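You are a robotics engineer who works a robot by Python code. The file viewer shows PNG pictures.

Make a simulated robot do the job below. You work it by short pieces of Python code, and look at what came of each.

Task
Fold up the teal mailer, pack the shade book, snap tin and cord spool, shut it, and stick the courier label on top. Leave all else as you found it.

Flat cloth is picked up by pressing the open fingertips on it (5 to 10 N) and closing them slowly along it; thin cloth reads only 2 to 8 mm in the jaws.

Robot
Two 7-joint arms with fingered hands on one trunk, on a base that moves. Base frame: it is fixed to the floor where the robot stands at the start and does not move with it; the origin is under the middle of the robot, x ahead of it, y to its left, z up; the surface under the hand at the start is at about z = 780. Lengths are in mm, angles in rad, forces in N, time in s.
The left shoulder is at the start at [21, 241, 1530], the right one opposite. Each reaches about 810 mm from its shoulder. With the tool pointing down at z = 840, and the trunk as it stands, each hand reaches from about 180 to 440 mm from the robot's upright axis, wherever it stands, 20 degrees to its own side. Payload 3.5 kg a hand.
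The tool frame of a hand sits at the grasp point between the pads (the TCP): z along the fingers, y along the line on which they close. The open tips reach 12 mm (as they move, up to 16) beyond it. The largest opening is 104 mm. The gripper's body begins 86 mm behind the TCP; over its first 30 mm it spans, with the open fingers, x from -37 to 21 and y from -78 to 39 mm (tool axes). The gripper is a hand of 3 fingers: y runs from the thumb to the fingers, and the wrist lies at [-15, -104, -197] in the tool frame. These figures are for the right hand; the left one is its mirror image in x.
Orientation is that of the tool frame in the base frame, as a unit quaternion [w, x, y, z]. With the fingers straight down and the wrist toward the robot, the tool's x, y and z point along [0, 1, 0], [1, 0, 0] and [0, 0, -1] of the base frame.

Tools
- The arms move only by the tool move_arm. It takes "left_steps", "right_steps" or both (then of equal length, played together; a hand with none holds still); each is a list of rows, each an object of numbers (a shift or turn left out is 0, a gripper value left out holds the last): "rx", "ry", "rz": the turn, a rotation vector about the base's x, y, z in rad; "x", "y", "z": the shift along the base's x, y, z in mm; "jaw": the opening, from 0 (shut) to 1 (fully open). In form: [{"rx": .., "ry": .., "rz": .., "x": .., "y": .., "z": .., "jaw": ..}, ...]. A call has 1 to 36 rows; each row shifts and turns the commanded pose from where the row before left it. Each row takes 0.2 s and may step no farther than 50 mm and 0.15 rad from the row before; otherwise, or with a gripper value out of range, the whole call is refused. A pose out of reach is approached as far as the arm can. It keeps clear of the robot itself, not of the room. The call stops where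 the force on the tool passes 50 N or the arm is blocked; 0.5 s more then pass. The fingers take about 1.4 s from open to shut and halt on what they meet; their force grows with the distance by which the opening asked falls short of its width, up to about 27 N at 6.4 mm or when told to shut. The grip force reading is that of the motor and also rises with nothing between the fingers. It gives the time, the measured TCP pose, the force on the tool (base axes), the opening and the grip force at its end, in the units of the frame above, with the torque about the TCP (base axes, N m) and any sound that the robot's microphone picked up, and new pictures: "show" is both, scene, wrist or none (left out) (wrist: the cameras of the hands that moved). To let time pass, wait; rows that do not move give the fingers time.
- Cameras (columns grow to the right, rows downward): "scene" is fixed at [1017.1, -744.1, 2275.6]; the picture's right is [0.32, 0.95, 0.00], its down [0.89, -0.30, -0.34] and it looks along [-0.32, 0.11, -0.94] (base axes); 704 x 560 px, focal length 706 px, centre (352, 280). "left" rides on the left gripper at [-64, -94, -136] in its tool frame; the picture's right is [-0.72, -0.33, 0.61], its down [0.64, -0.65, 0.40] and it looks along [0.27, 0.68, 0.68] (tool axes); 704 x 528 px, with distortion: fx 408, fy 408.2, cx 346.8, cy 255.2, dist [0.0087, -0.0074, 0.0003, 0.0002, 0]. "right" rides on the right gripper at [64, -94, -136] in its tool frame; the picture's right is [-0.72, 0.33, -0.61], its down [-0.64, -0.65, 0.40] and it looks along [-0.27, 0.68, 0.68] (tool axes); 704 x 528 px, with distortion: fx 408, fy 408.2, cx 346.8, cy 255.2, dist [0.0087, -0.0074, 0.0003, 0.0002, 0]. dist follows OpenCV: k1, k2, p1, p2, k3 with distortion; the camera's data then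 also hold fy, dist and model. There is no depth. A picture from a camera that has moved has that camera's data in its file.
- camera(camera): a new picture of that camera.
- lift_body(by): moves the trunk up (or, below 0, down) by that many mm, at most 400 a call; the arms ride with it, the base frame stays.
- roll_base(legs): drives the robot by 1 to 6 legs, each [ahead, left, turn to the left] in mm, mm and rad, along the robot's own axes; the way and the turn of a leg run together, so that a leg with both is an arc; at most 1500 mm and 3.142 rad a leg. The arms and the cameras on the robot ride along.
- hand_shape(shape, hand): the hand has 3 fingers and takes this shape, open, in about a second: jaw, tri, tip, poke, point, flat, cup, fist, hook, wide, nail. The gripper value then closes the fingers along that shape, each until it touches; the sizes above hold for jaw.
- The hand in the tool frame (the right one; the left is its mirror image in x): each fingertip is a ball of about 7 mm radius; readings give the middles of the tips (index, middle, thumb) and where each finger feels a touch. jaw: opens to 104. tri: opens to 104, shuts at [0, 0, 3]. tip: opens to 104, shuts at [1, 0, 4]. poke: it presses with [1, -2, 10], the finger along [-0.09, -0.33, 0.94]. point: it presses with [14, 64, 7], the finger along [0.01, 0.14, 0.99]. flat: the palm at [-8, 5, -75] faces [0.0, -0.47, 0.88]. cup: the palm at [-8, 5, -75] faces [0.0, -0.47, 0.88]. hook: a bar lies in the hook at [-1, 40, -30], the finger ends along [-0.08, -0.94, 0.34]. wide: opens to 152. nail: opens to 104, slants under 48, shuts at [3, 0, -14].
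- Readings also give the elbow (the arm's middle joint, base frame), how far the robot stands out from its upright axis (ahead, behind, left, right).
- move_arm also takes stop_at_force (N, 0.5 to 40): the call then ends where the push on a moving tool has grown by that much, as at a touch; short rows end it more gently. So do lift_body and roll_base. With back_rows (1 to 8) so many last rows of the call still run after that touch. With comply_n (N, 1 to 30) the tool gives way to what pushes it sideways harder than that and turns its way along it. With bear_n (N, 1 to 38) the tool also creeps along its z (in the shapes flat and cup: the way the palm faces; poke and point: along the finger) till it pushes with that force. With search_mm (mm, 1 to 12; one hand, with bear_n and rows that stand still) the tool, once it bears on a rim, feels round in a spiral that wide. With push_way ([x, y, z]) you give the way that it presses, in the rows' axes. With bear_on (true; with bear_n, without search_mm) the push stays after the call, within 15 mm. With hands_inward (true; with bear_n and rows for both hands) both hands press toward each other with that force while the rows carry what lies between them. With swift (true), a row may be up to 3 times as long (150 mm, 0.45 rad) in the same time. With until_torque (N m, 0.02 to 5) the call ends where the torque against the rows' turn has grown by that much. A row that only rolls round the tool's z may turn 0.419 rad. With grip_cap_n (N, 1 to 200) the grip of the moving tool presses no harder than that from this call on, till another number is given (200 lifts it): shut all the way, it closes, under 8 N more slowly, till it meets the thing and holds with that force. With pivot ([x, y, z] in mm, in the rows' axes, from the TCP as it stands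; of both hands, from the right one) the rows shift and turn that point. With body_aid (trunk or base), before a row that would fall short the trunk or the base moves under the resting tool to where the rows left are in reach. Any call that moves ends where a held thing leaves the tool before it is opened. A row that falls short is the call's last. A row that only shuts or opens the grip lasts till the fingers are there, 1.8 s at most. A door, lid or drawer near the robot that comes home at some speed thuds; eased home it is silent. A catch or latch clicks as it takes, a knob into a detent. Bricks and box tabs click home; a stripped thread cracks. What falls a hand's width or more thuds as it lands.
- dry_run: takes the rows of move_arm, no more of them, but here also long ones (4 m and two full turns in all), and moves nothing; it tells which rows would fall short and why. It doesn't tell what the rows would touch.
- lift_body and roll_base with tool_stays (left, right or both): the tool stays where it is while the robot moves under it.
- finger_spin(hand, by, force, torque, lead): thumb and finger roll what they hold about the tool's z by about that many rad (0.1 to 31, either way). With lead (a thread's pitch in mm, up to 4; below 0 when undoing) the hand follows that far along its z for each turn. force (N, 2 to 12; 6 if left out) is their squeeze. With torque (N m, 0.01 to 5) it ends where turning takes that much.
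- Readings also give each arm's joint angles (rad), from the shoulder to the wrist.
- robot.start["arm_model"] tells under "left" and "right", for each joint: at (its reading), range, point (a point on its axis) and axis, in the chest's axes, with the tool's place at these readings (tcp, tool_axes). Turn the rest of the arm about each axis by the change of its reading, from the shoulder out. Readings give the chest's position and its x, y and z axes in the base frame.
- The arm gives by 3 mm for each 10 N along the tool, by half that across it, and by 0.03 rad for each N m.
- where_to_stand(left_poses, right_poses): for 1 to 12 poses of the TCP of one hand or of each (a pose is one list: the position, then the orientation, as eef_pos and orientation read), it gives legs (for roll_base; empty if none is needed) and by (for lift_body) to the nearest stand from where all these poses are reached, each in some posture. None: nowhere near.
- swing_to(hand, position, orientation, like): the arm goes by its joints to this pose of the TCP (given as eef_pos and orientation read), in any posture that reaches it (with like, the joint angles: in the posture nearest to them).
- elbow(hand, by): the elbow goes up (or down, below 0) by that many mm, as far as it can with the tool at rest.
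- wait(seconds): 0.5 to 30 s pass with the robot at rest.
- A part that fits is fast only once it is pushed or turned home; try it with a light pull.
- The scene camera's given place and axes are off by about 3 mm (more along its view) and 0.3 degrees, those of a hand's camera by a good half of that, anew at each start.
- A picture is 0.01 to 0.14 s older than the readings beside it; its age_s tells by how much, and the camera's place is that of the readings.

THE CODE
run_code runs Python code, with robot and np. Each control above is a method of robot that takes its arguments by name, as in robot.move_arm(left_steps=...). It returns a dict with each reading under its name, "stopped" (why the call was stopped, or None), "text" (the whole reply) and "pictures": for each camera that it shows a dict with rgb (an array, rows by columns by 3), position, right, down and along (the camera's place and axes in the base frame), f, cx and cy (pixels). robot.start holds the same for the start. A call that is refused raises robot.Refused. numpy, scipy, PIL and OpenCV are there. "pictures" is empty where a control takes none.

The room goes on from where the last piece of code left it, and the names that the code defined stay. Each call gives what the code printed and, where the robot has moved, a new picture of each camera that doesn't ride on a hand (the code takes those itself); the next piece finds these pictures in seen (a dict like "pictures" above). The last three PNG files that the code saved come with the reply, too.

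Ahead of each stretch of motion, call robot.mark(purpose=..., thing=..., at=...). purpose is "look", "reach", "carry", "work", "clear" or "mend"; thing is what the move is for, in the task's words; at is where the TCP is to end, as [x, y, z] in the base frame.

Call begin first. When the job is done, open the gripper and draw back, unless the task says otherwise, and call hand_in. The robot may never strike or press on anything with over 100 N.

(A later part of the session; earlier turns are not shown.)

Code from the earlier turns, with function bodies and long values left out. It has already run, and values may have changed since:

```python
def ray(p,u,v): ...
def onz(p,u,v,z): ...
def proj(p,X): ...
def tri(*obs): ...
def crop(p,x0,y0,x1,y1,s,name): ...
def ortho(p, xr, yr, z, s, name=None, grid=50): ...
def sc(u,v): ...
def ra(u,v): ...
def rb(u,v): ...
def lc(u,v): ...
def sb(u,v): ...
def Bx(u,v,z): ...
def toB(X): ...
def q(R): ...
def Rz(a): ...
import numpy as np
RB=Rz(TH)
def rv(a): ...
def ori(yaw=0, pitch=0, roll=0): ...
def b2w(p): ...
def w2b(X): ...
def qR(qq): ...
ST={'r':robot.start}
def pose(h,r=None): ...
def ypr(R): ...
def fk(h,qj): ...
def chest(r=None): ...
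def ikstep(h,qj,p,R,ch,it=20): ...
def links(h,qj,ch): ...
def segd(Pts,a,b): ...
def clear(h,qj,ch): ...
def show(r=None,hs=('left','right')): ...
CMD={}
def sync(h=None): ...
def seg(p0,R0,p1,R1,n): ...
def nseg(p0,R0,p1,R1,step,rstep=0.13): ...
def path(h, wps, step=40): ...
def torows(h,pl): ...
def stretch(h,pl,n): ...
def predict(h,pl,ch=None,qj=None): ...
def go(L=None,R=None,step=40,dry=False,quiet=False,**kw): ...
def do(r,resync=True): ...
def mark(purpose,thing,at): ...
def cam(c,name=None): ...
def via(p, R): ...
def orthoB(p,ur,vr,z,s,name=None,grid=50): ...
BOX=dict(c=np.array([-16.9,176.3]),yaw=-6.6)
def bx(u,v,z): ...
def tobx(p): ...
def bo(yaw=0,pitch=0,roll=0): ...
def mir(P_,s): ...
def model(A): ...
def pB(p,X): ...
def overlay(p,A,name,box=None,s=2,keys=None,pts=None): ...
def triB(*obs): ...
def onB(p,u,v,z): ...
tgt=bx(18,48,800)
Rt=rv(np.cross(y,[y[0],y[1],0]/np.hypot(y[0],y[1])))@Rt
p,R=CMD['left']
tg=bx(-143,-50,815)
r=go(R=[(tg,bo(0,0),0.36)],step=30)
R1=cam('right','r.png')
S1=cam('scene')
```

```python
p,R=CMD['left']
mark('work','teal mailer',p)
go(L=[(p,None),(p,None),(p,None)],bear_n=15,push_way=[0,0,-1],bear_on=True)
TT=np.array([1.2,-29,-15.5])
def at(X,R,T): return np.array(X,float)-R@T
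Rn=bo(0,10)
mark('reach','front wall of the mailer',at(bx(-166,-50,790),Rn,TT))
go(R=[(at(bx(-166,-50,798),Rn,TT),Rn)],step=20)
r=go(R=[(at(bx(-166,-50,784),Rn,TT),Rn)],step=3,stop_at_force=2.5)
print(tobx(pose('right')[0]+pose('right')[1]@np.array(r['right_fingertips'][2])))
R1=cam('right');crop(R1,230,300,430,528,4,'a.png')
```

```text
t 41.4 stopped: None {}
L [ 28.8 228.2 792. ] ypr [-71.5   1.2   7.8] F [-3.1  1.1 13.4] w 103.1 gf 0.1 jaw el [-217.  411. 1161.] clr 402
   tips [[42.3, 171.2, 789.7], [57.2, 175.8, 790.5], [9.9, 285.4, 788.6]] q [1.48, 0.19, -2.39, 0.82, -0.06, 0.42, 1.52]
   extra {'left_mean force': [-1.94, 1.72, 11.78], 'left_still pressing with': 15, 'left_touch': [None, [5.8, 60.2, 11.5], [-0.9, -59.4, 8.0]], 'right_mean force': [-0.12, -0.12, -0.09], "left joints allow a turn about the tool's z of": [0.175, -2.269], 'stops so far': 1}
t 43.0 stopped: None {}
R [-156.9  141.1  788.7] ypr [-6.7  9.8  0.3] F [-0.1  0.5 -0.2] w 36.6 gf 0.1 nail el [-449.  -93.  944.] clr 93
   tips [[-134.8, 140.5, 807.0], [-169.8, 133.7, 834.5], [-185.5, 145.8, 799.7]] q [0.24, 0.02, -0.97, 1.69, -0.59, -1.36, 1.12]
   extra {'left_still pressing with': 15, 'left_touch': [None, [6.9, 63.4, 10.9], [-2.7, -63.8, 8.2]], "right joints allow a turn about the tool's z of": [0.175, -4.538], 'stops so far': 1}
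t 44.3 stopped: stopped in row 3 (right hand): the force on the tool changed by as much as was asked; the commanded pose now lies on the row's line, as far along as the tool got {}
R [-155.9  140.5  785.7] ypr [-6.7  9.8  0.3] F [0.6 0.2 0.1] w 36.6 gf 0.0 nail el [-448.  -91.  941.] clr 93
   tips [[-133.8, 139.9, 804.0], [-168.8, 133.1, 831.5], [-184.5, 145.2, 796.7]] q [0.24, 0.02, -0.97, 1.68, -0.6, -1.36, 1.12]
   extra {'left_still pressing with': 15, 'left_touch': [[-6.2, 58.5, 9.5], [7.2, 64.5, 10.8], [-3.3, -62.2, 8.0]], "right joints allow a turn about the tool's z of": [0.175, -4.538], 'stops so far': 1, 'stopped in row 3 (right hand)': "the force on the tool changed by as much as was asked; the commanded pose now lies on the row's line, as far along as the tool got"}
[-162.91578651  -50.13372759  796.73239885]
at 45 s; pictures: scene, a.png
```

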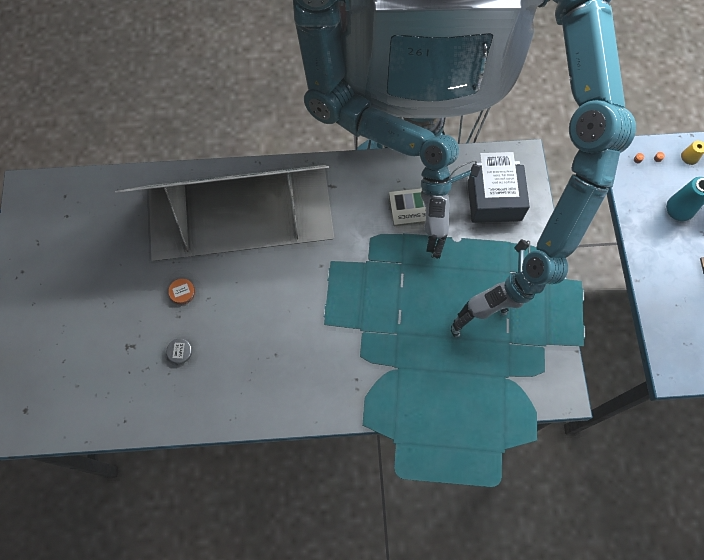

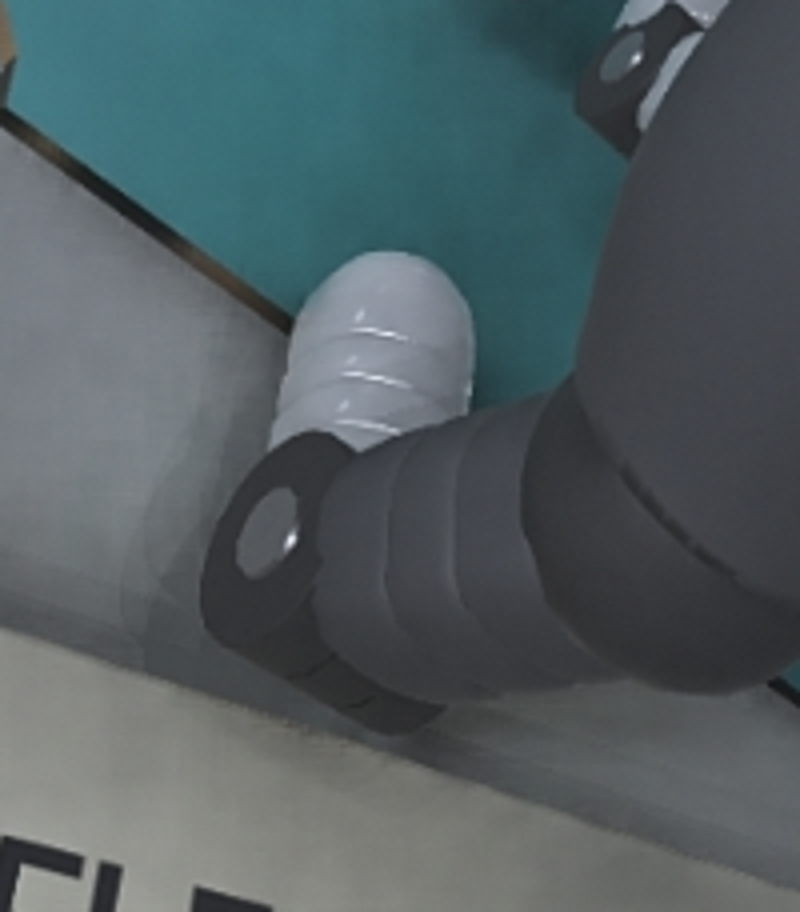

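```python
def tipb(h,i,r=None):
    r=r or ST['r'];p,R=pose(h,r);return tobx(p+R@np.array(r[h+'_fingertips'][i])).round(1)
TT=np.array(r['right_fingertips'][2])
r=go(R=[(at(bx(-165,-50,785),Rn,TT),Rn)],step=4,stop_at_force=4)
print(tipb('right',2),r['right_fingertips'])
R1=cam('right');crop(R1,230,300,430,528,4,'a.png')
```

```text
t 47.9 stopped: stopped in row 3 (right hand): the force on the tool changed by as much as was asked; the commanded pose now lies on the row's line, as far along as the tool got {}
R [-156.1  139.9  776.7] ypr [-6.3  9.9 -0.2] F [0.1 1.3 0.4] w 36.6 gf 0.0 nail el [-451.  -89.  943.] clr 93
   tips [[-134.0, 139.6, 795.0], [-169.0, 132.8, 822.5], [-183.7, 144.8, 786.7]] q [0.24, 0.02, -0.98, 1.66, -0.6, -1.34, 1.13]
   extra {'left_still pressing with': 15, 'left_touch': [None, [6.7, 61.6, 10.3], [-3.1, -61.2, 8.3]], "right joints allow a turn about the tool's z of": [0.175, -4.363], 'stops so far': 1, 'stopped in row 3 (right hand)': "the force on the tool changed by as much as was asked; the commanded pose now lies on the row's line, as far along as the tool got"}
[-162.   -50.5  786.7] [[2.1, 24.8, -14.3], [-8.6, -4.0, -47.2], [1.8, -25.8, -14.7]]
at 48 s; pictures: scene, a.png
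```

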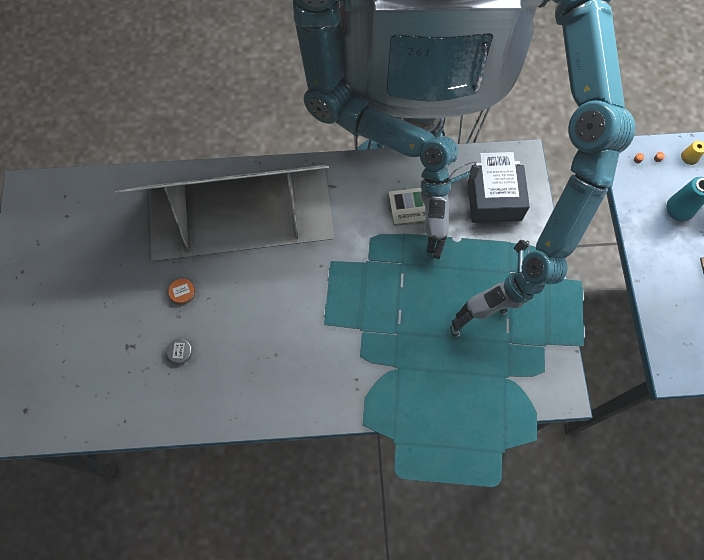

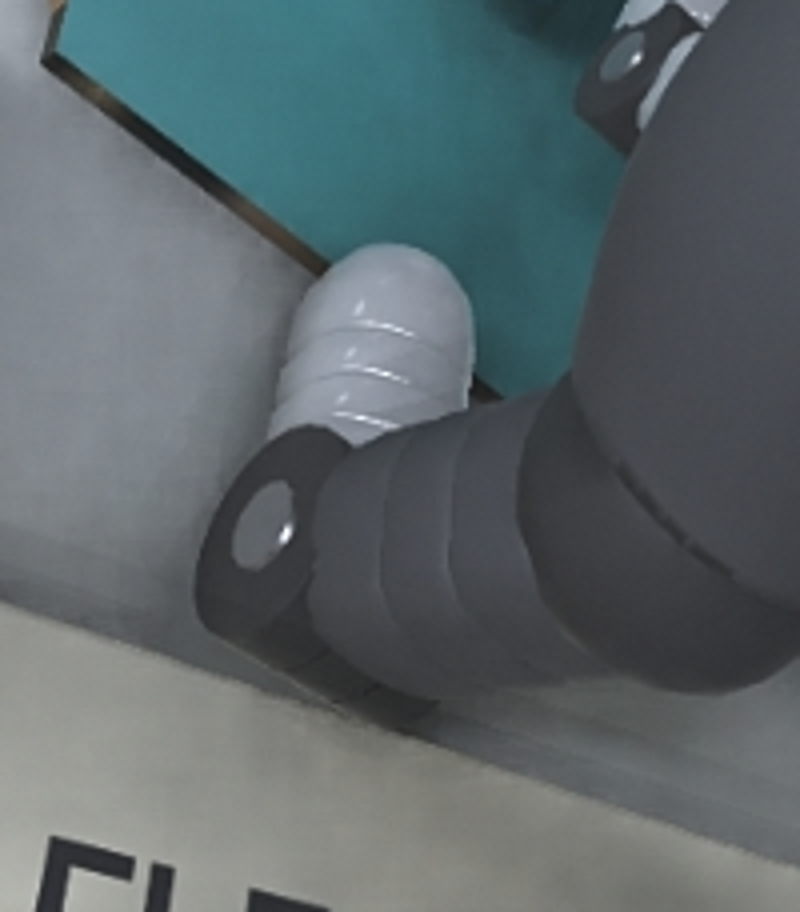

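```python
print(TT)
p,R=CMD['right']
mark('work','front wall of the mailer',p)
r=go(R=[(p,None)]*4,bear_n=3,push_way=[0,0,-1])
print(tipb('right',2),r['right_fingertips'],r['right_moment'])
R1=cam('right');crop(R1,230,300,430,528,4,'a.png')
```

```text
[  1.4 -26.7 -15.8]
t 49.4 stopped: None {}
R [-157.6  141.1  777.2] ypr [-6.3  9.9 -0.2] F [-0.5  0.2  4.7] w 36.5 gf 0.0 nail el [-454.  -89.  939.] clr 93
   tips [[-135.5, 140.8, 795.5], [-170.5, 134.0, 823.0], [-185.2, 146.0, 787.2]] q [0.24, 0.02, -0.97, 1.66, -0.6, -1.33, 1.13]
   extra {'left_mean force': [0.65, -0.13, 14.54], 'left_still pressing with': 15, 'left_touch': [None, [6.6, 62.0, 11.8], [-3.4, -61.3, 7.6]], 'right_mean force': [-0.45, 0.29, 2.61], 'right_touch': [None, None, [-2.6, -28.8, -8.1]], "right joints allow a turn about the tool's z of": [0.175, -4.363], 'stops so far': 1}
[-163.7  -49.5  787.2] [[2.1, 24.8, -14.3], [-8.6, -4.0, -47.2], [1.8, -25.8, -14.7]] [0.02, 0.14, 0.0]
at 50 s; pictures: scene, a.png
```

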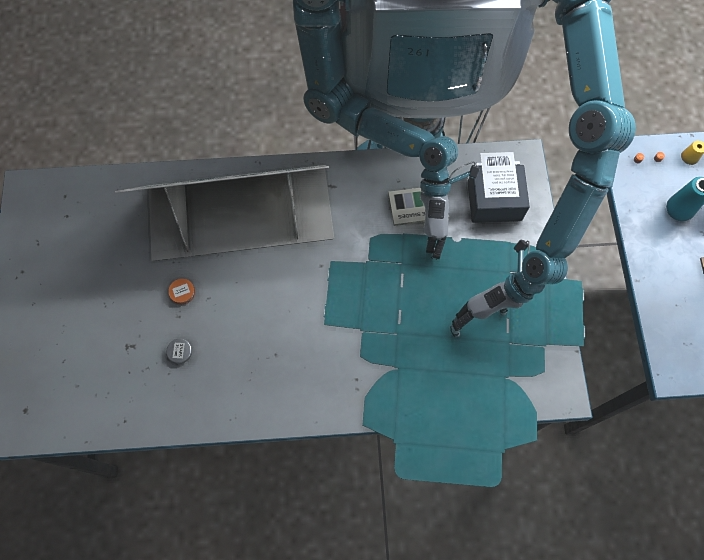

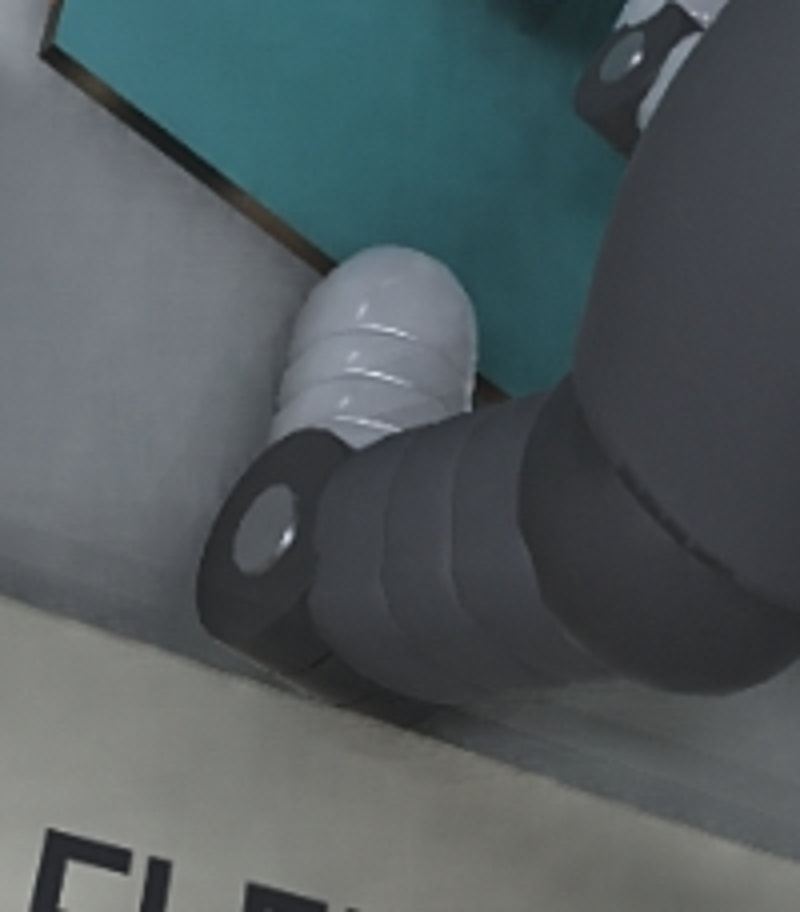

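```python
def dirb(u,v,z): return Rz(np.radians(BOX['yaw']))@np.array([u,v,z],float)
p,R=CMD['right']
mark('work','front wall of the mailer',p+dirb(9,0,0))
r=go(R=[(p+dirb(9,0,0),None),(None,None),(None,None)],step=1.5,bear_n=4,push_way=[0,0,-1])
print(tipb('right',2),r['right_fingertips'],r['right_moment'])
R1=cam('right','r.png');crop(R1,230,300,430,528,4,'a.png')
```

```text
t 52.0 stopped: None {}
R [-151.3  139.7  778.2] ypr [-6.1  9.6 -0.3] F [-8.7 -0.8  4.6] w 38.5 gf 0.0 nail el [-448.  -87.  945.] clr 91
   tips [[-129.1, 139.5, 796.4], [-163.9, 132.6, 824.1], [-180.6, 144.5, 788.8]] q [0.25, 0.02, -0.96, 1.64, -0.59, -1.33, 1.12]
   extra {'left_mean force': [0.95, 0.64, 15.19], 'left_still pressing with': 15, 'left_touch': [None, [7.2, 59.3, 12.0], [-3.3, -62.0, 8.0]], 'right_mean force': [-7.8, 1.97, 4.01], 'right_touch': [None, None, [-3.0, -25.9, -7.3]], "right joints allow a turn about the tool's z of": [0.175, -4.363], 'stops so far': 1}
[-158.9  -50.4  788.8] [[2.1, 24.8, -14.3], [-8.6, -4.0, -47.2], [1.6, -27.4, -15.4]] [0.01, 0.14, 0.01]
at 52 s; pictures: scene, r.png, a.png
```

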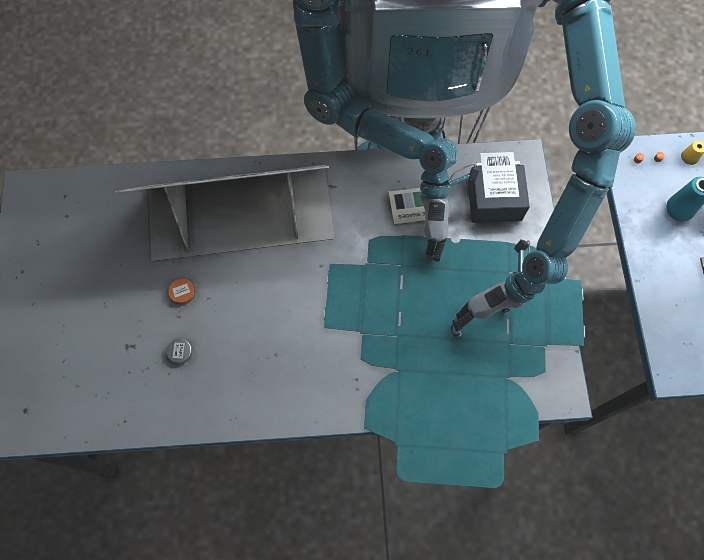

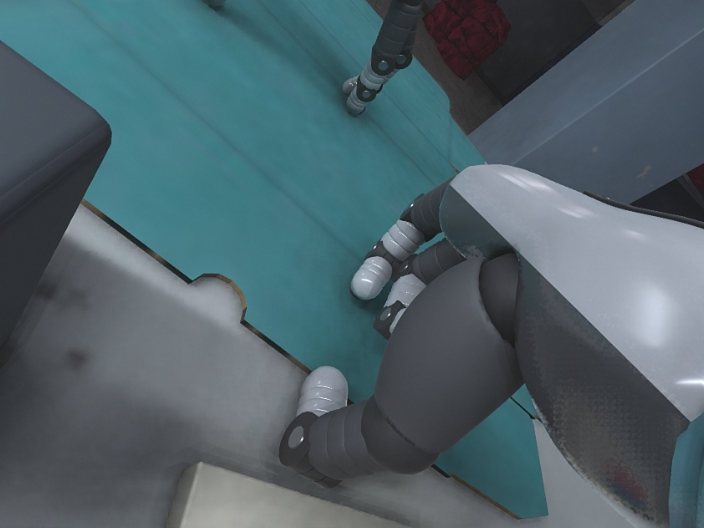

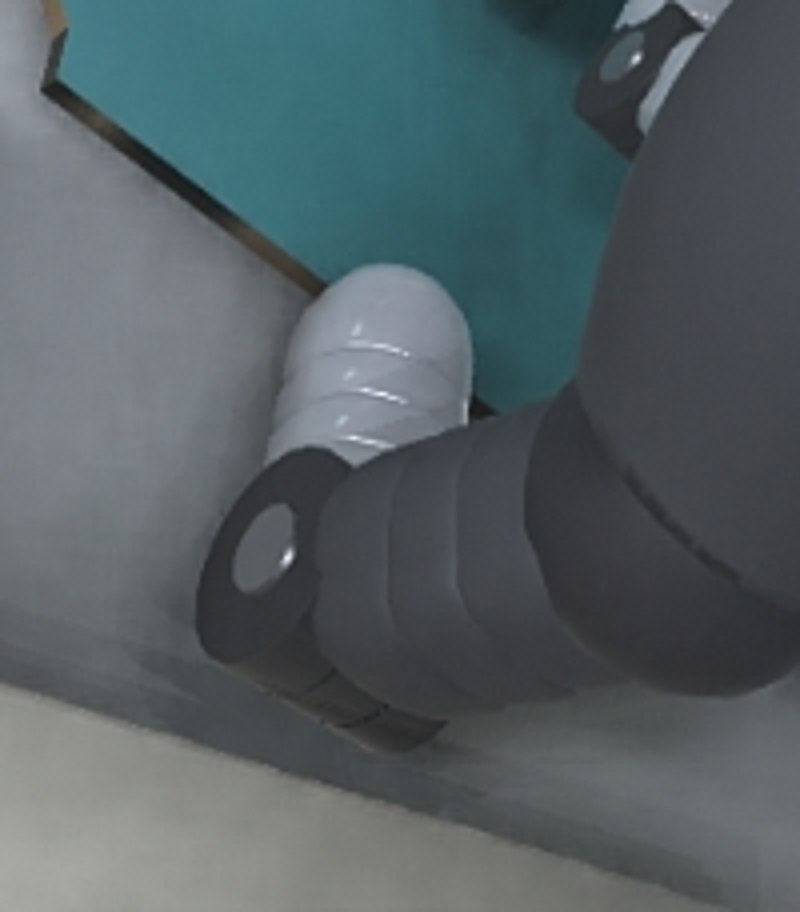

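```python
src3='''
from scipy.ndimage import map_coordinates
from scipy.optimize import least_squares
def teal(p):
    a=p['rgb'].astype(float);return (a[...,1]+a[...,2])/2-a[...,0], a.mean(2)
def fitbox(p,A,keys,free=(),pose_free=True,rng=5,it=4):
    T,G=teal(p);T=T/(G+20);A=dict(A)
    def setx(x):
        k=0
        if pose_free: BOX['c']=np.array(x[:2]);BOX['yaw']=x[2];k=3
        for i,f in enumerate(free): A[f]=x[k+i]
    def samples():
        M=model(A);out=[]
        for n in keys:
            Q=M[n];cen=Q.mean(0)
            for i in range(len(Q)):
                for t in np.linspace(0.12,0.88,7):
                    a,b=Q[i],Q[(i+1)%len(Q)];X=a+(b-a)*t;out.append((X,X+(b-a)/np.linalg.norm(b-a),cen))
        o=np.array(out);return [pB(p,o[:,k]) for k in range(3)]
    x=np.array(([*BOX['c'],BOX['yaw']] if pose_free else [])+[A.get(f,0) for f in free],float)
    for k in range(it):
        setx(x);U,V,Cn=samples();t=V-U;t/=np.linalg.norm(t,axis=1)[:,None];n=np.stack([-t[:,1],t[:,0]],1);n*=np.sign(((U-Cn)*n).sum(1))[:,None]
        ss=np.arange(-rng-2,rng+2.01,0.25);XY=U[:,None]+ss[None,:,None]*n[:,None]
        pr=map_coordinates(T,[XY[...,1],XY[...,0]],order=1,mode='nearest');gg=map_coordinates(G,[XY[...,1],XY[...,0]],order=1,mode='nearest')
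        ins=pr[:,:4].mean(1);ou=pr[:,-4:].mean(1);ok=(ins>0.3)&(ou<0.14)&(gg[:,-4:].mean(1)>45)
        d=np.abs(np.gradient(gg,axis=1))*0+(-np.gradient(pr,axis=1));s=ss[0]+0.25*((pr-ou[:,None])/(ins-ou+1e-9)[:,None]).clip(0,1).sum(1)
        tg=U+s[:,None]*n
        def res(x): setx(x);return ((samples()[0]-tg)*n).sum(1)[ok]
        so=least_squares(res,x,loss='soft_l1',f_scale=0.5,diff_step=None,x_scale=1.0,max_nfev=8);x=so.x
    setx(x);print('fit',BOX['c'].round(1),round(BOX['yaw'],2),{f:round(A[f],1) for f in free},'n',int(ok.sum()),'rms',round(float(np.sqrt(np.mean(so.fun**2))),2))
    return A
'''
open('lib3.py','w').write(src3);exec(src3)
S1=cam('scene')
fitbox(S1,{},['iL','iR','eBL','eBR','eFR','dL','dR','tuck'])
overlay(S1,{},'a.png',(300,210,620,510),3)
print(tipb('right',2))
p,R=CMD['right'];p=pose('right')[0]
mark('work','front wall of the mailer',p+dirb(3,0,20))
wd=[float(x) for x in RB@dirb(1,0,0)]
r=go(R=[(p+dirb(0,0,4),None,None,2),(p+dirb(0.5,0,10),None,None,3),(p+dirb(2.7,0,20),None,None,3.5)],bear_n=6,push_way=wd)
print(tipb('right',2),r['right_fingertips'],r['right_moment'])
R1=cam('right','r.png')
```

```text
fit [-13.1 176.5] -5.53 {} n 201 rms 0.63
[-163.6  -48.   788.8]
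t 56.6 stopped: None {}
R [-142.5  137.6  798.6] ypr [-6.4 10.1 -0.1] F [ 0.6 -0.3 -0.2] w 36.8 gf 0.1 nail el [-442.  -87.  949.] clr 88
   tips [[-120.5, 137.3, 817.0], [-155.6, 130.5, 844.4], [-171.5, 143.1, 808.6]] q [0.27, 0.01, -0.94, 1.69, -0.57, -1.37, 1.07]
   extra {'left_still pressing with': 15, 'left_touch': [[-6.8, 56.7, 8.9], [6.9, 64.8, 10.7], [-3.6, -63.1, 8.0]], "right joints allow a turn about the tool's z of": [0.175, -4.363], 'stops so far': 1}
[-154.4  -48.5  808.6] [[2.1, 24.8, -14.3], [-8.6, -4.0, -47.2], [2.2, -27.2, -15.0]] [-0.04, 0.03, 0.01]
at 57 s; pictures: scene, a.png, r.png
```

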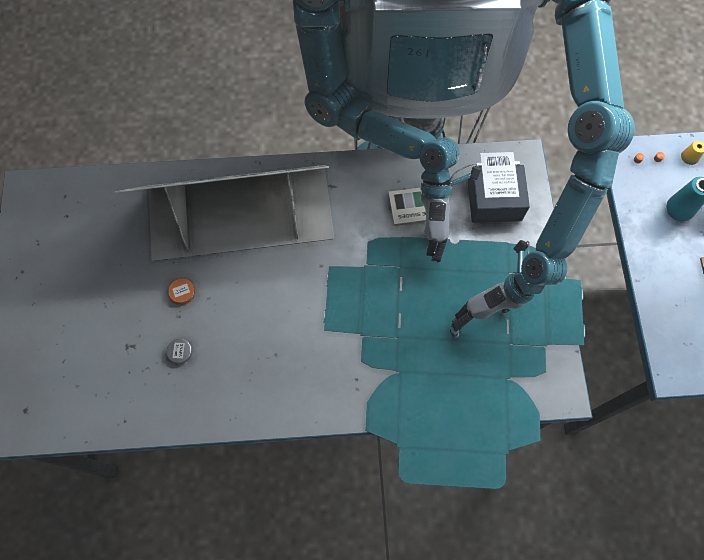

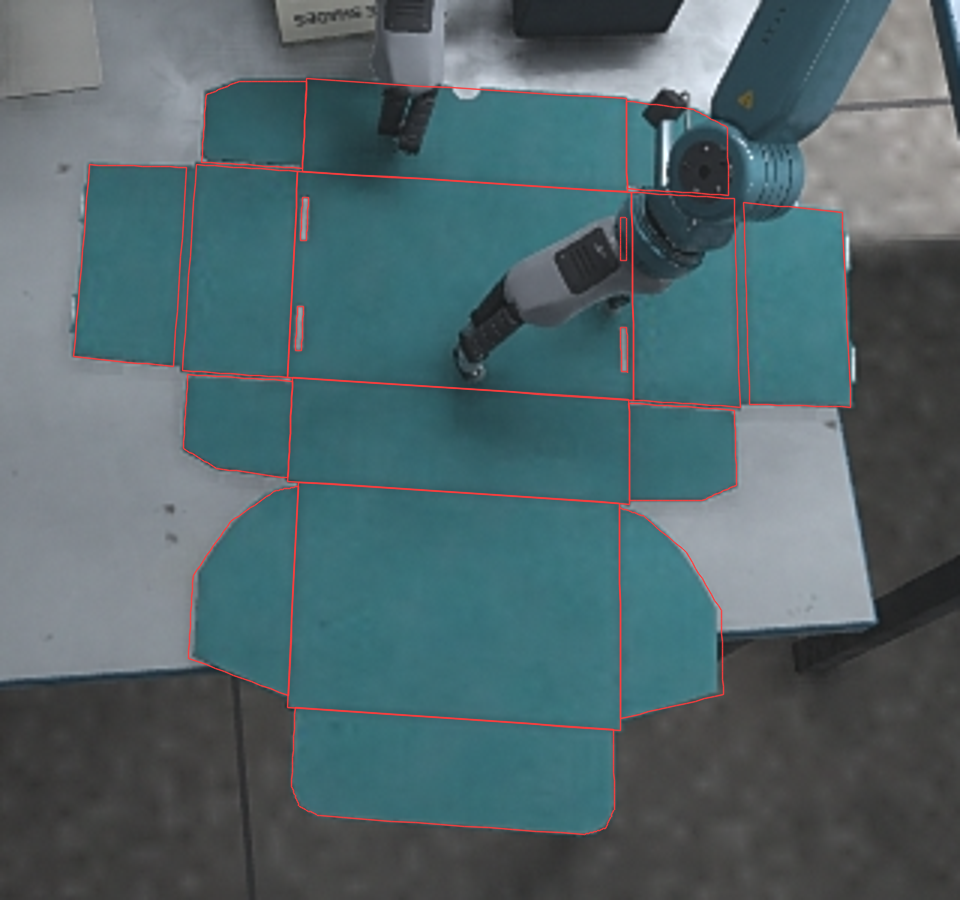

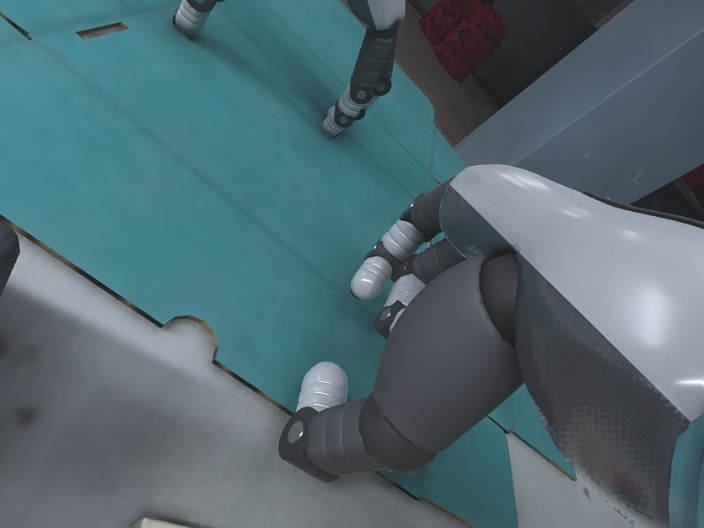

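```python
S1=cam('scene')
fitbox(S1,{},['iL','iR','eBL','eBR','dL','dR','tuck'])
A=fitbox(S1,{},['F','eFR','eFL'],free=['F'],pose_free=False)
overlay(R1,{},'a.png',None,2)
A=fitbox(R1,{},['F','eFR'],free=['F'],pose_free=False,rng=20)
print(tipb('right',2))
```

```text
fit [-11.3 176. ] -4.97 {} n 179 rms 0.63
fit [-11.3 176. ] -4.97 {'F': np.float64(2.6)} n 32 rms 1.1
fit [-11.3 176. ] -4.97 {'F': np.float64(-0.5)} n 21 rms 5.83
[-156.7  -46.7  808.6]
at 59 s; pictures: a.png
```

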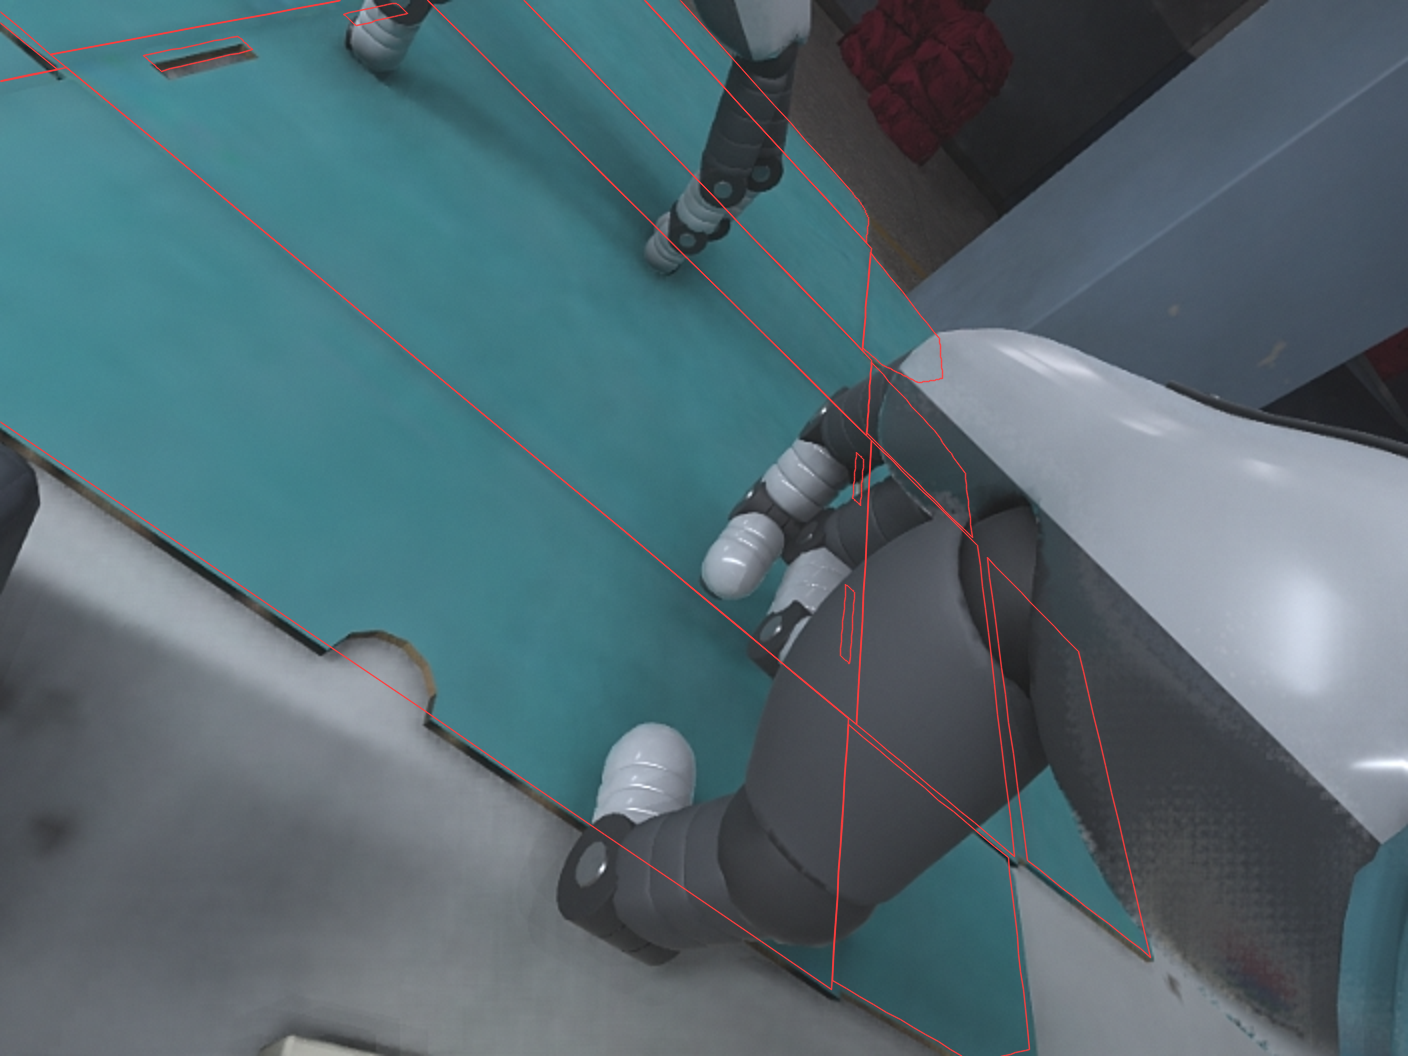

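```python
TL=np.array([-1.5,-29,-15.3])
cor=bx(-75.5,283.5,781);print(cor)
Rl=ori(-50,28);fw=Rz(np.radians(-50))@np.array([1,0,0.])
Xout=cor-fw*14;Xout[2]=769
p,R=CMD['left']
Rr=bo(0,25);TT=np.array([1.5,-32,-15.3])
mark('mend','teal mailer',at(Xout,Rl,TL))
Lw=[(p+[0,0,18],None),(at(Xout+[0,0,55],Rl,TL),Rl)]
Rw=[(at(bx(-172,-47,803),Rr,TT),Rr,0.44)]
go(L=Lw,R=Rw,dry=True)
go(L=Lw,R=Rw,step=35)
do(robot.hand_shape(shape='nail',hand='left'),False)
r=go(L=[(at(Xout+[0,0,25],Rl,TL),Rl,0.4)],step=6)
print(r['left_fingertips'],r['right_fingertips'])
L1=cam('left');overlay(L1,{},'a.png',None,2)
```

```text
[-61.97800996 464.98543276 781.        ]
left pred clr [396, 423, 453, 485, 518, 532, 532] maxerr 0 elbow [-366.  619. 1134.] q [ 1.04  1.04 -1.68  1.2   0.18  0.61  0.93] sh-wr 511
right pred clr [89, 91, 93, 95, 97, 98, 100] maxerr 0 elbow [-466. -105.  940.] q [ 0.2   0.08 -1.07  1.68 -0.89 -1.26  1.29] sh-wr 430
7 rows; every row is in reach
left fingertips at the last pose, as now bent (base frame): [[686.0, -144.0, 836.0], [705.0, -144.0, 840.0], [654.0, -52.0, 790.0]]
right fingertips at the last pose, as now bent (base frame): [[502.0, -370.0, 825.0], [460.0, -365.0, 843.0], [458.0, -352.0, 804.0]]
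t 62.0 stopped: None {}
L [-49.8 453.8 814.6] ypr [-50.7  26.6  -0.1] F [0.5 0.5 0.7] w 99.0 gf 0.0 jaw el [-368.  617. 1124.] clr 531
   tips [[-21.4, 408.6, 837.7], [-6.9, 418.3, 837.2], [-84.1, 495.2, 786.7]] q [0.98, 1.03, -1.58, 1.18, 0.05, 0.61, 1.01]
R [-153.7  140.6  801.2] ypr [-4.8 25.   0. ] F [0.  0.3 0.9] w 45.7 gf 0.1 nail el [-466. -103.  938.] clr 101
   tips [[-132.1, 140.4, 826.7], [-177.9, 134.0, 842.3], [-186.6, 144.6, 802.5]] q [0.2, 0.07, -1.07, 1.68, -0.9, -1.26, 1.29]
   extra {"left joints allow a turn about the tool's z of": [4.363, -4.363], "right joints allow a turn about the tool's z of": [0.175, -5.061], 'stops so far': 1}
t 62.9 stopped: None {}
L [-49.8 453.6 814.6] ypr [-50.7  26.6  -0.1] F [-0.2 -0.1 -0.6] w 91.9 gf 0.0 nail el [-368.  617. 1124.] clr 531
   tips [[-15.9, 411.3, 839.2], [-56.7, 477.1, 849.7], [-84.0, 495.1, 786.7]] q [0.98, 1.03, -1.58, 1.18, 0.05, 0.61, 1.01]
R [-153.7  140.4  800.9] ypr [-4.8 25.   0. ] F [0.4 0.2 0.3] w 45.7 gf 0.1 nail el [-466. -103.  938.] clr 101
   tips [[-132.1, 140.2, 826.4], [-177.9, 133.8, 842.0], [-186.7, 144.4, 802.2]] q [0.2, 0.07, -1.07, 1.68, -0.9, -1.26, 1.29]
   extra {'stops so far': 1}
t 64.5 stopped: None {}
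L [-51.2 453.2 785.9] ypr [-50.7  26.6  -0.1] F [-0.3 -0.4  0. ] w 41.4 gf 0.1 nail el [-360.  601. 1102.] clr 531
   tips [[-41.2, 439.2, 810.4], [-60.1, 477.9, 825.8], [-71.1, 476.8, 787.1]] q [0.92, 0.95, -1.55, 1.05, 0.08, 0.67, 0.96]
   extra {"left joints allow a turn about the tool's z of": [0.873, -4.189], 'stops so far': 1}
[[-1.2, 26.4, -14.2], [8.7, -4.2, -46.8], [-0.5, -27.0, -14.9]] [[1.6, 30.3, -14.0], [-8.6, -4.0, -47.2], [1.2, -29.5, -15.2]]
at 65 s; pictures: scene, a.png
```

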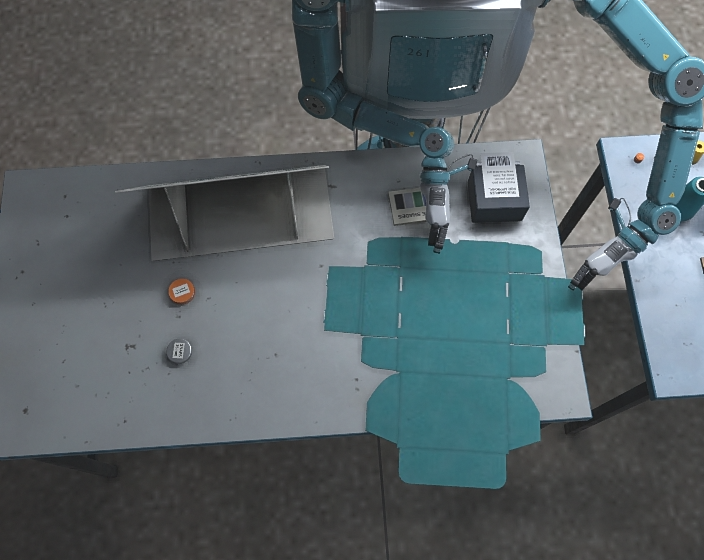

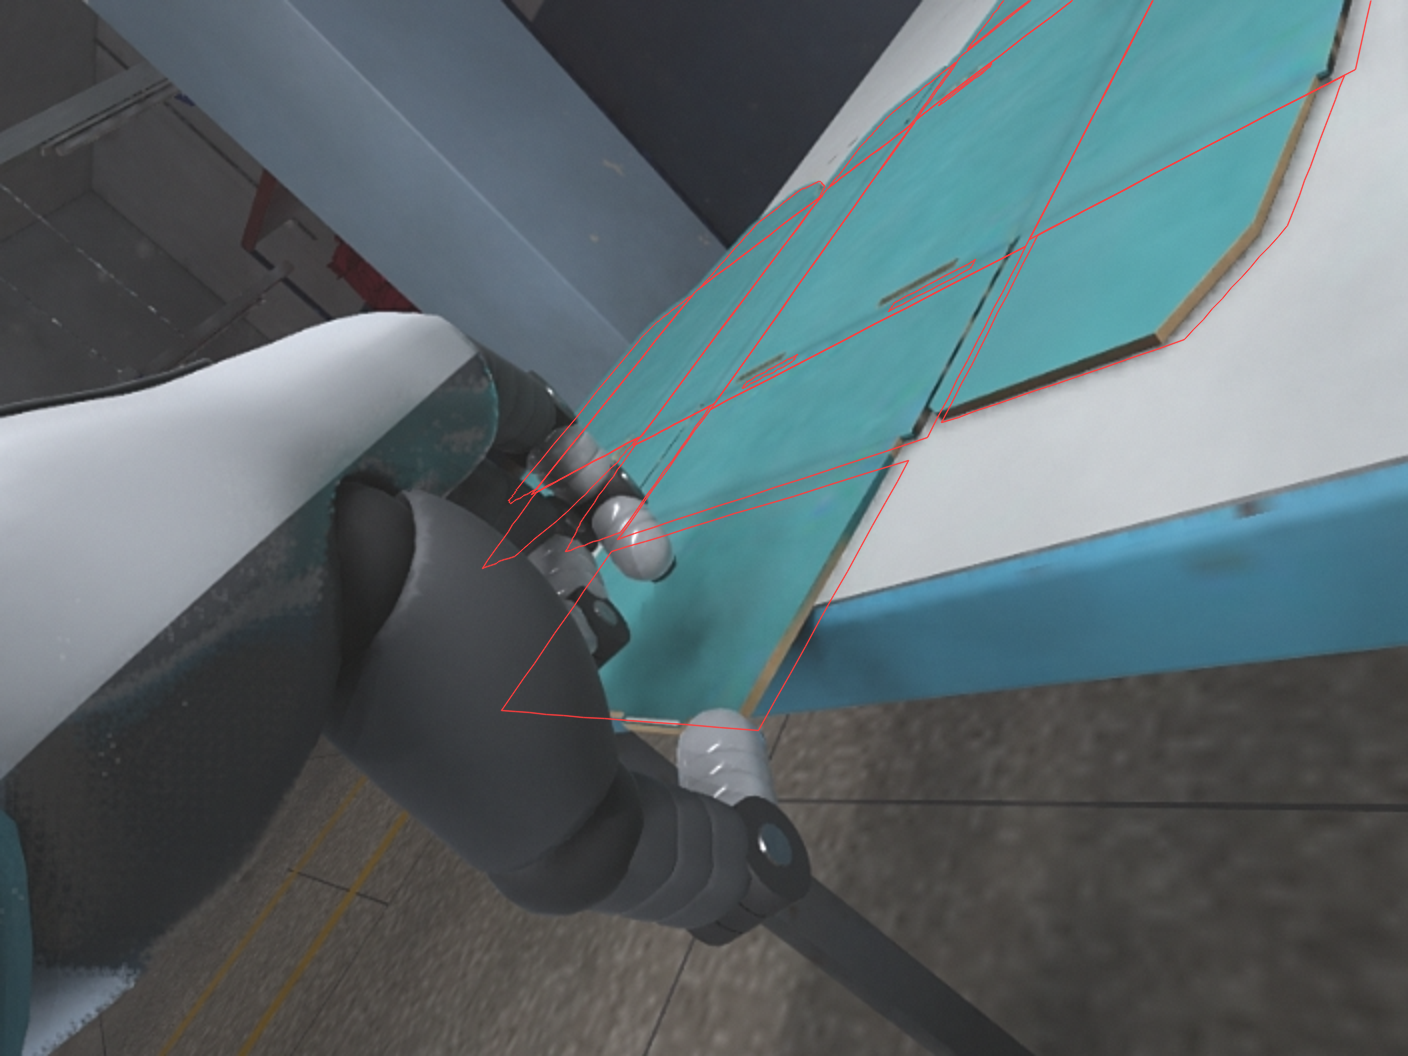

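```python
for uv in [(901,440),(742,712),(612,712),(680,726),(815,606)]: print(onB(L1,uv[0]/2,uv[1]/2,782).round(1))
sync()
Rl=ori(-50,29);TL=np.array(r['left_fingertips'][2])
cor=np.array([-59.5,465.5,769.5])
Xin=cor+fw*12
mark('work','teal mailer',at(Xin+[0,-6,55],Rl,TL))
r=go(L=[(at(cor-fw*14,Rl,TL),Rl),(at(Xin,Rl,TL),Rl)],step=9)
L1=cam('left','l.png')
r=go(L=[(at(Xin+[2,-7,55],Rl,TL),Rl)],step=9)
L2=cam('left','a.png');R1=cam('right','r.png')
```

```text
[-66.7 383.8 782. ]
[-55.3 461.1 782. ]
[  1.8 458.1 782. ]
[-34.7 463.7 782. ]
[-63.2 435.  782. ]
t 66.0 stopped: None {}
L [-32.1 434.3 769. ] ypr [-49.8  29.1   0.1] F [0.4 0.3 0.3] w 41.5 gf 0.0 nail el [-347.  575. 1082.] clr 531
   tips [[-21.1, 420.1, 795.3], [-42.5, 460.0, 807.9], [-53.6, 457.8, 767.8]] q [0.88, 0.83, -1.5, 0.9, 0.11, 0.71, 0.91]
   extra {"left joints allow a turn about the tool's z of": [0.524, -3.84], 'stops so far': 1}
t 67.9 stopped: None {}
L [-28.7 426.5 824.6] ypr [-49.7  29.1   0.1] F [ 0.6  0.6 -0.8] w 41.9 gf 0.1 nail el [-360.  611. 1116.] clr 531
   tips [[-17.7, 412.4, 850.9], [-39.2, 452.2, 863.5], [-51.3, 450.4, 823.9]] q [0.98, 0.98, -1.54, 1.19, 0.07, 0.56, 1.01]
   extra {'left_touch': [None, None, [-3.1, -24.5, -20.8]], "left joints allow a turn about the tool's z of": [1.222, -4.363], 'stops so far': 1}
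at 68 s; pictures: scene, l.png, a.png, r.png
```

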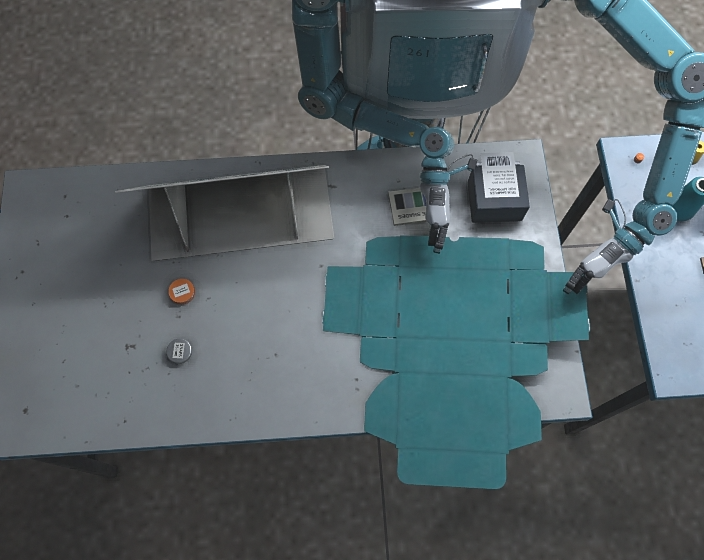

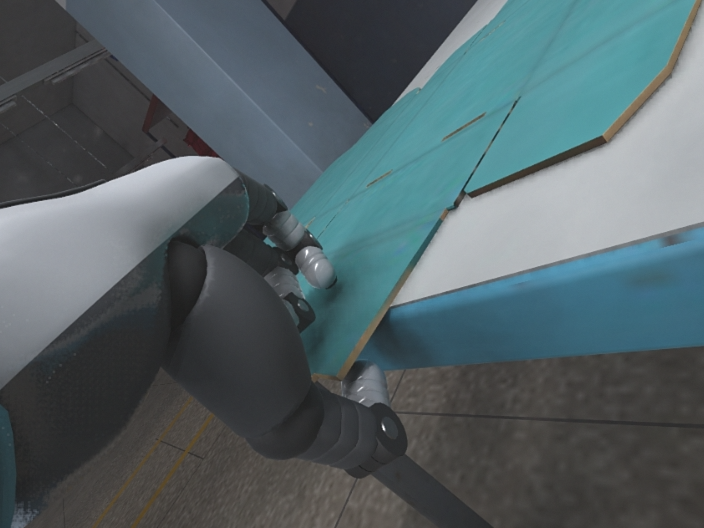

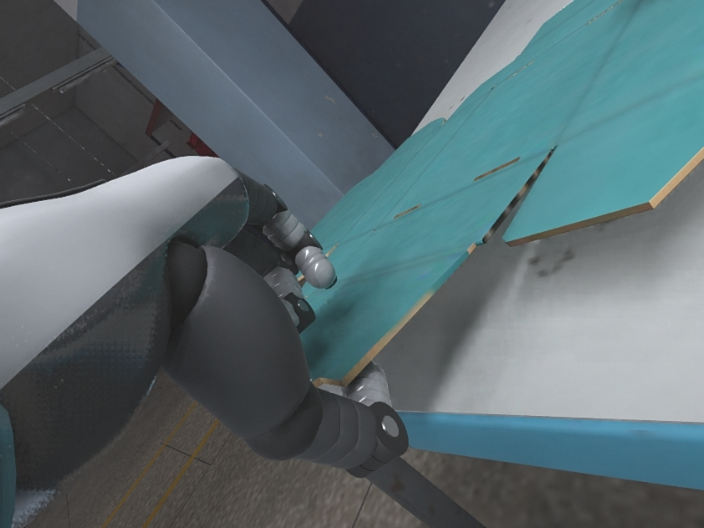

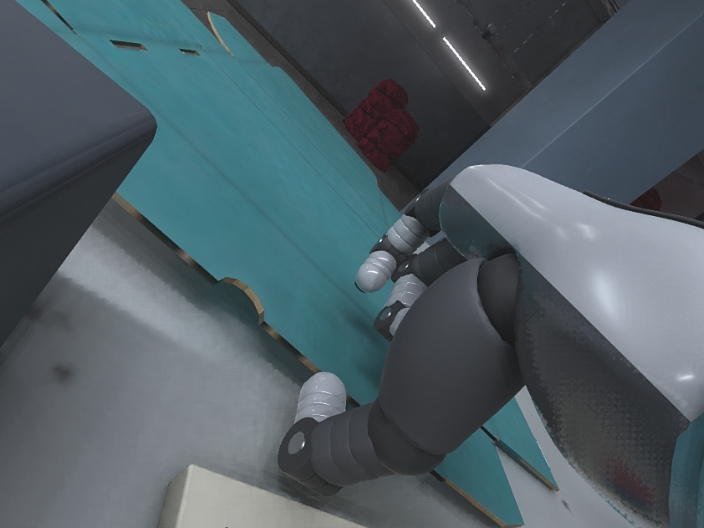

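```python
S1=cam('scene')
crop(S1,350,225,600,345,5,'a.png');crop(R1,180,230,560,528,3,'b.png')
```

```text
at 68 s; pictures: a.png, b.png
```

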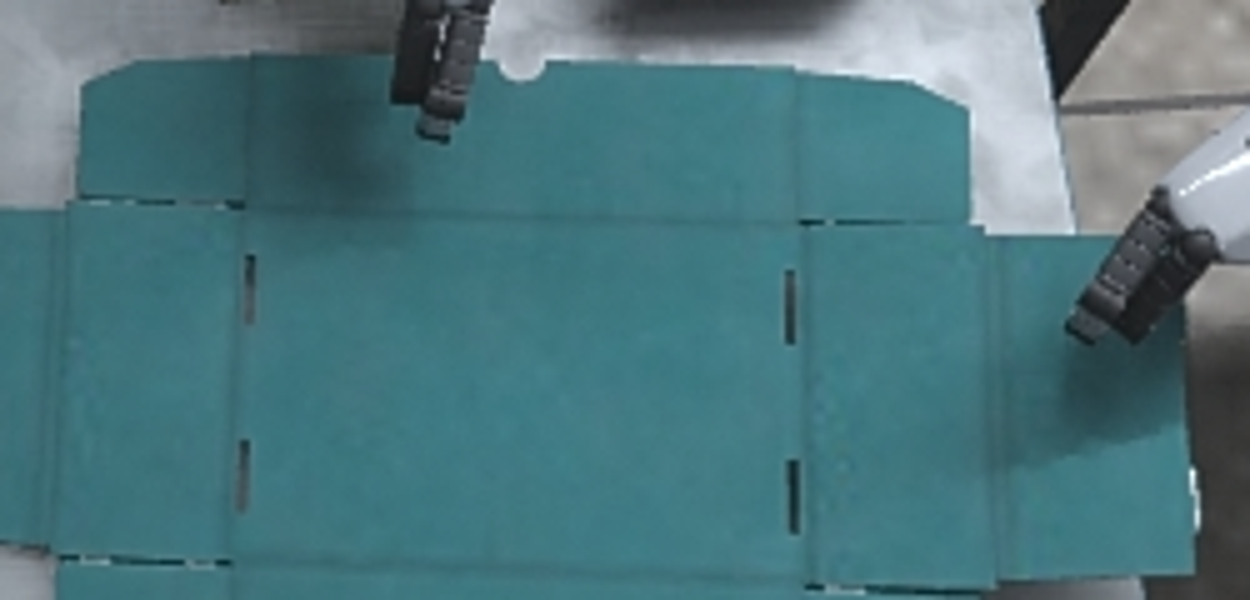

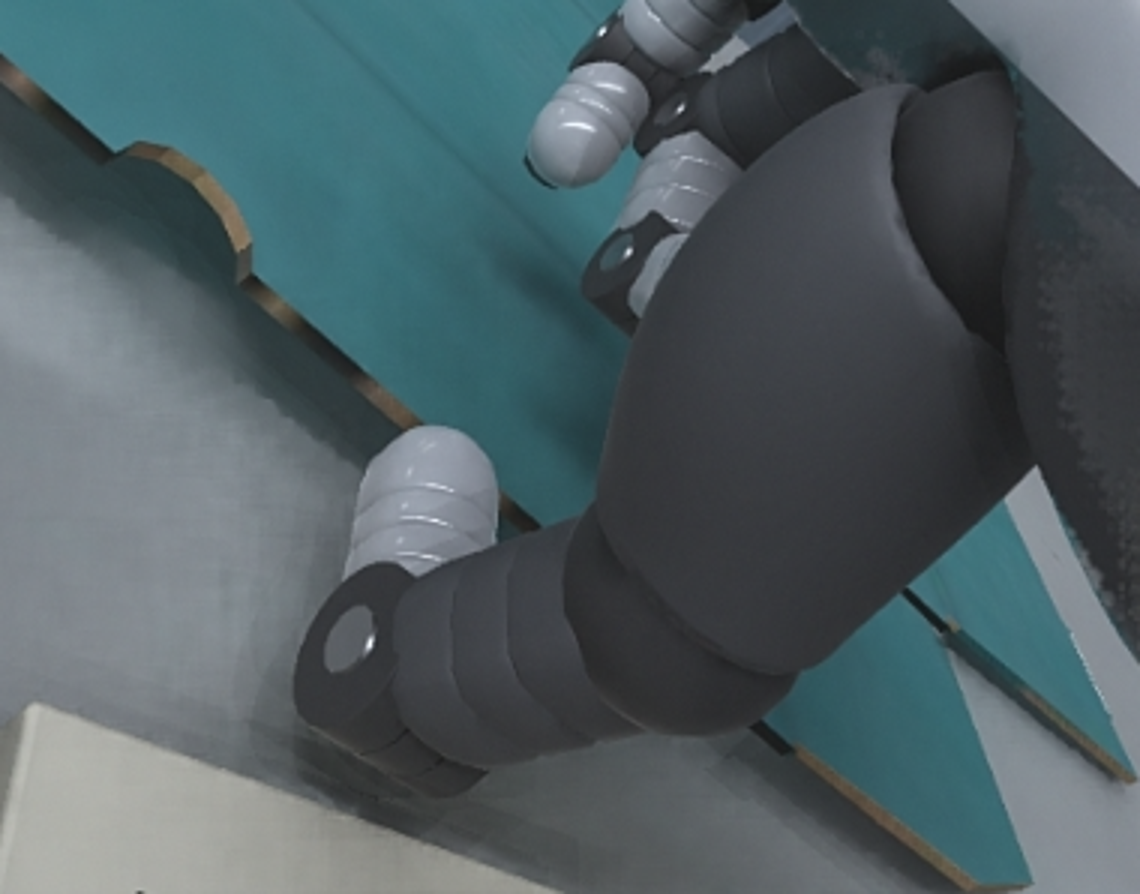

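```python
def cp(p,x0,y0,s): return lambda u,v:(p,x0+(u+0.5)/s-0.5,y0+(v+0.5)/s-0.5)
a=cp(S1,350,225,5);b=cp(R1,180,230,3)
print('notchL',triB(a(547,60),b(112,152)));print('notchR',triB(a(498,58),b(253,274)))
print('wallR',triB(a(251,53),b(790,746)))
print('earR',triB(a(138,62),b(975,884)));print('innerR',triB((S1,329,267),b(1135,776)))
print('earL',triB(a(969,108),(L2,649,203)),triB(a(971,222),(L2,503,240)))
print('stripL',triB(a(985,236),(L2,474,243)))
print('slotLf',triB(a(790,270),(R1,145,48),(L2,519,160)))
```

```text
notchL (array([-167. ,  196.7,  802.3]), [1.1, 1.1])
notchR (array([-169.3,  174.8,  801.1]), [1.1, 1.1])
wallR (array([-178. ,   64.7,  792.4]), [0.5, 0.5])
earR (array([-176.9,   12.7,  788.5]), [0.2, 0.2])
innerR (array([-109.1, -100. ,  784.5]), [1.0, 1.0])
earL (array([-130.1,  383. ,  816.9]), [1.7, 1.7]) (array([-77. , 377.2, 816. ]), [0.6, 0.6])
stripL (array([-68.2, 380.9, 821.5]), [0.6, 0.6])
slotLf (array([-54.4, 290.3, 811.4]), [6.3, 7.9, 5.3])
at 68 s; pictures: none, as the robot has not moved
```

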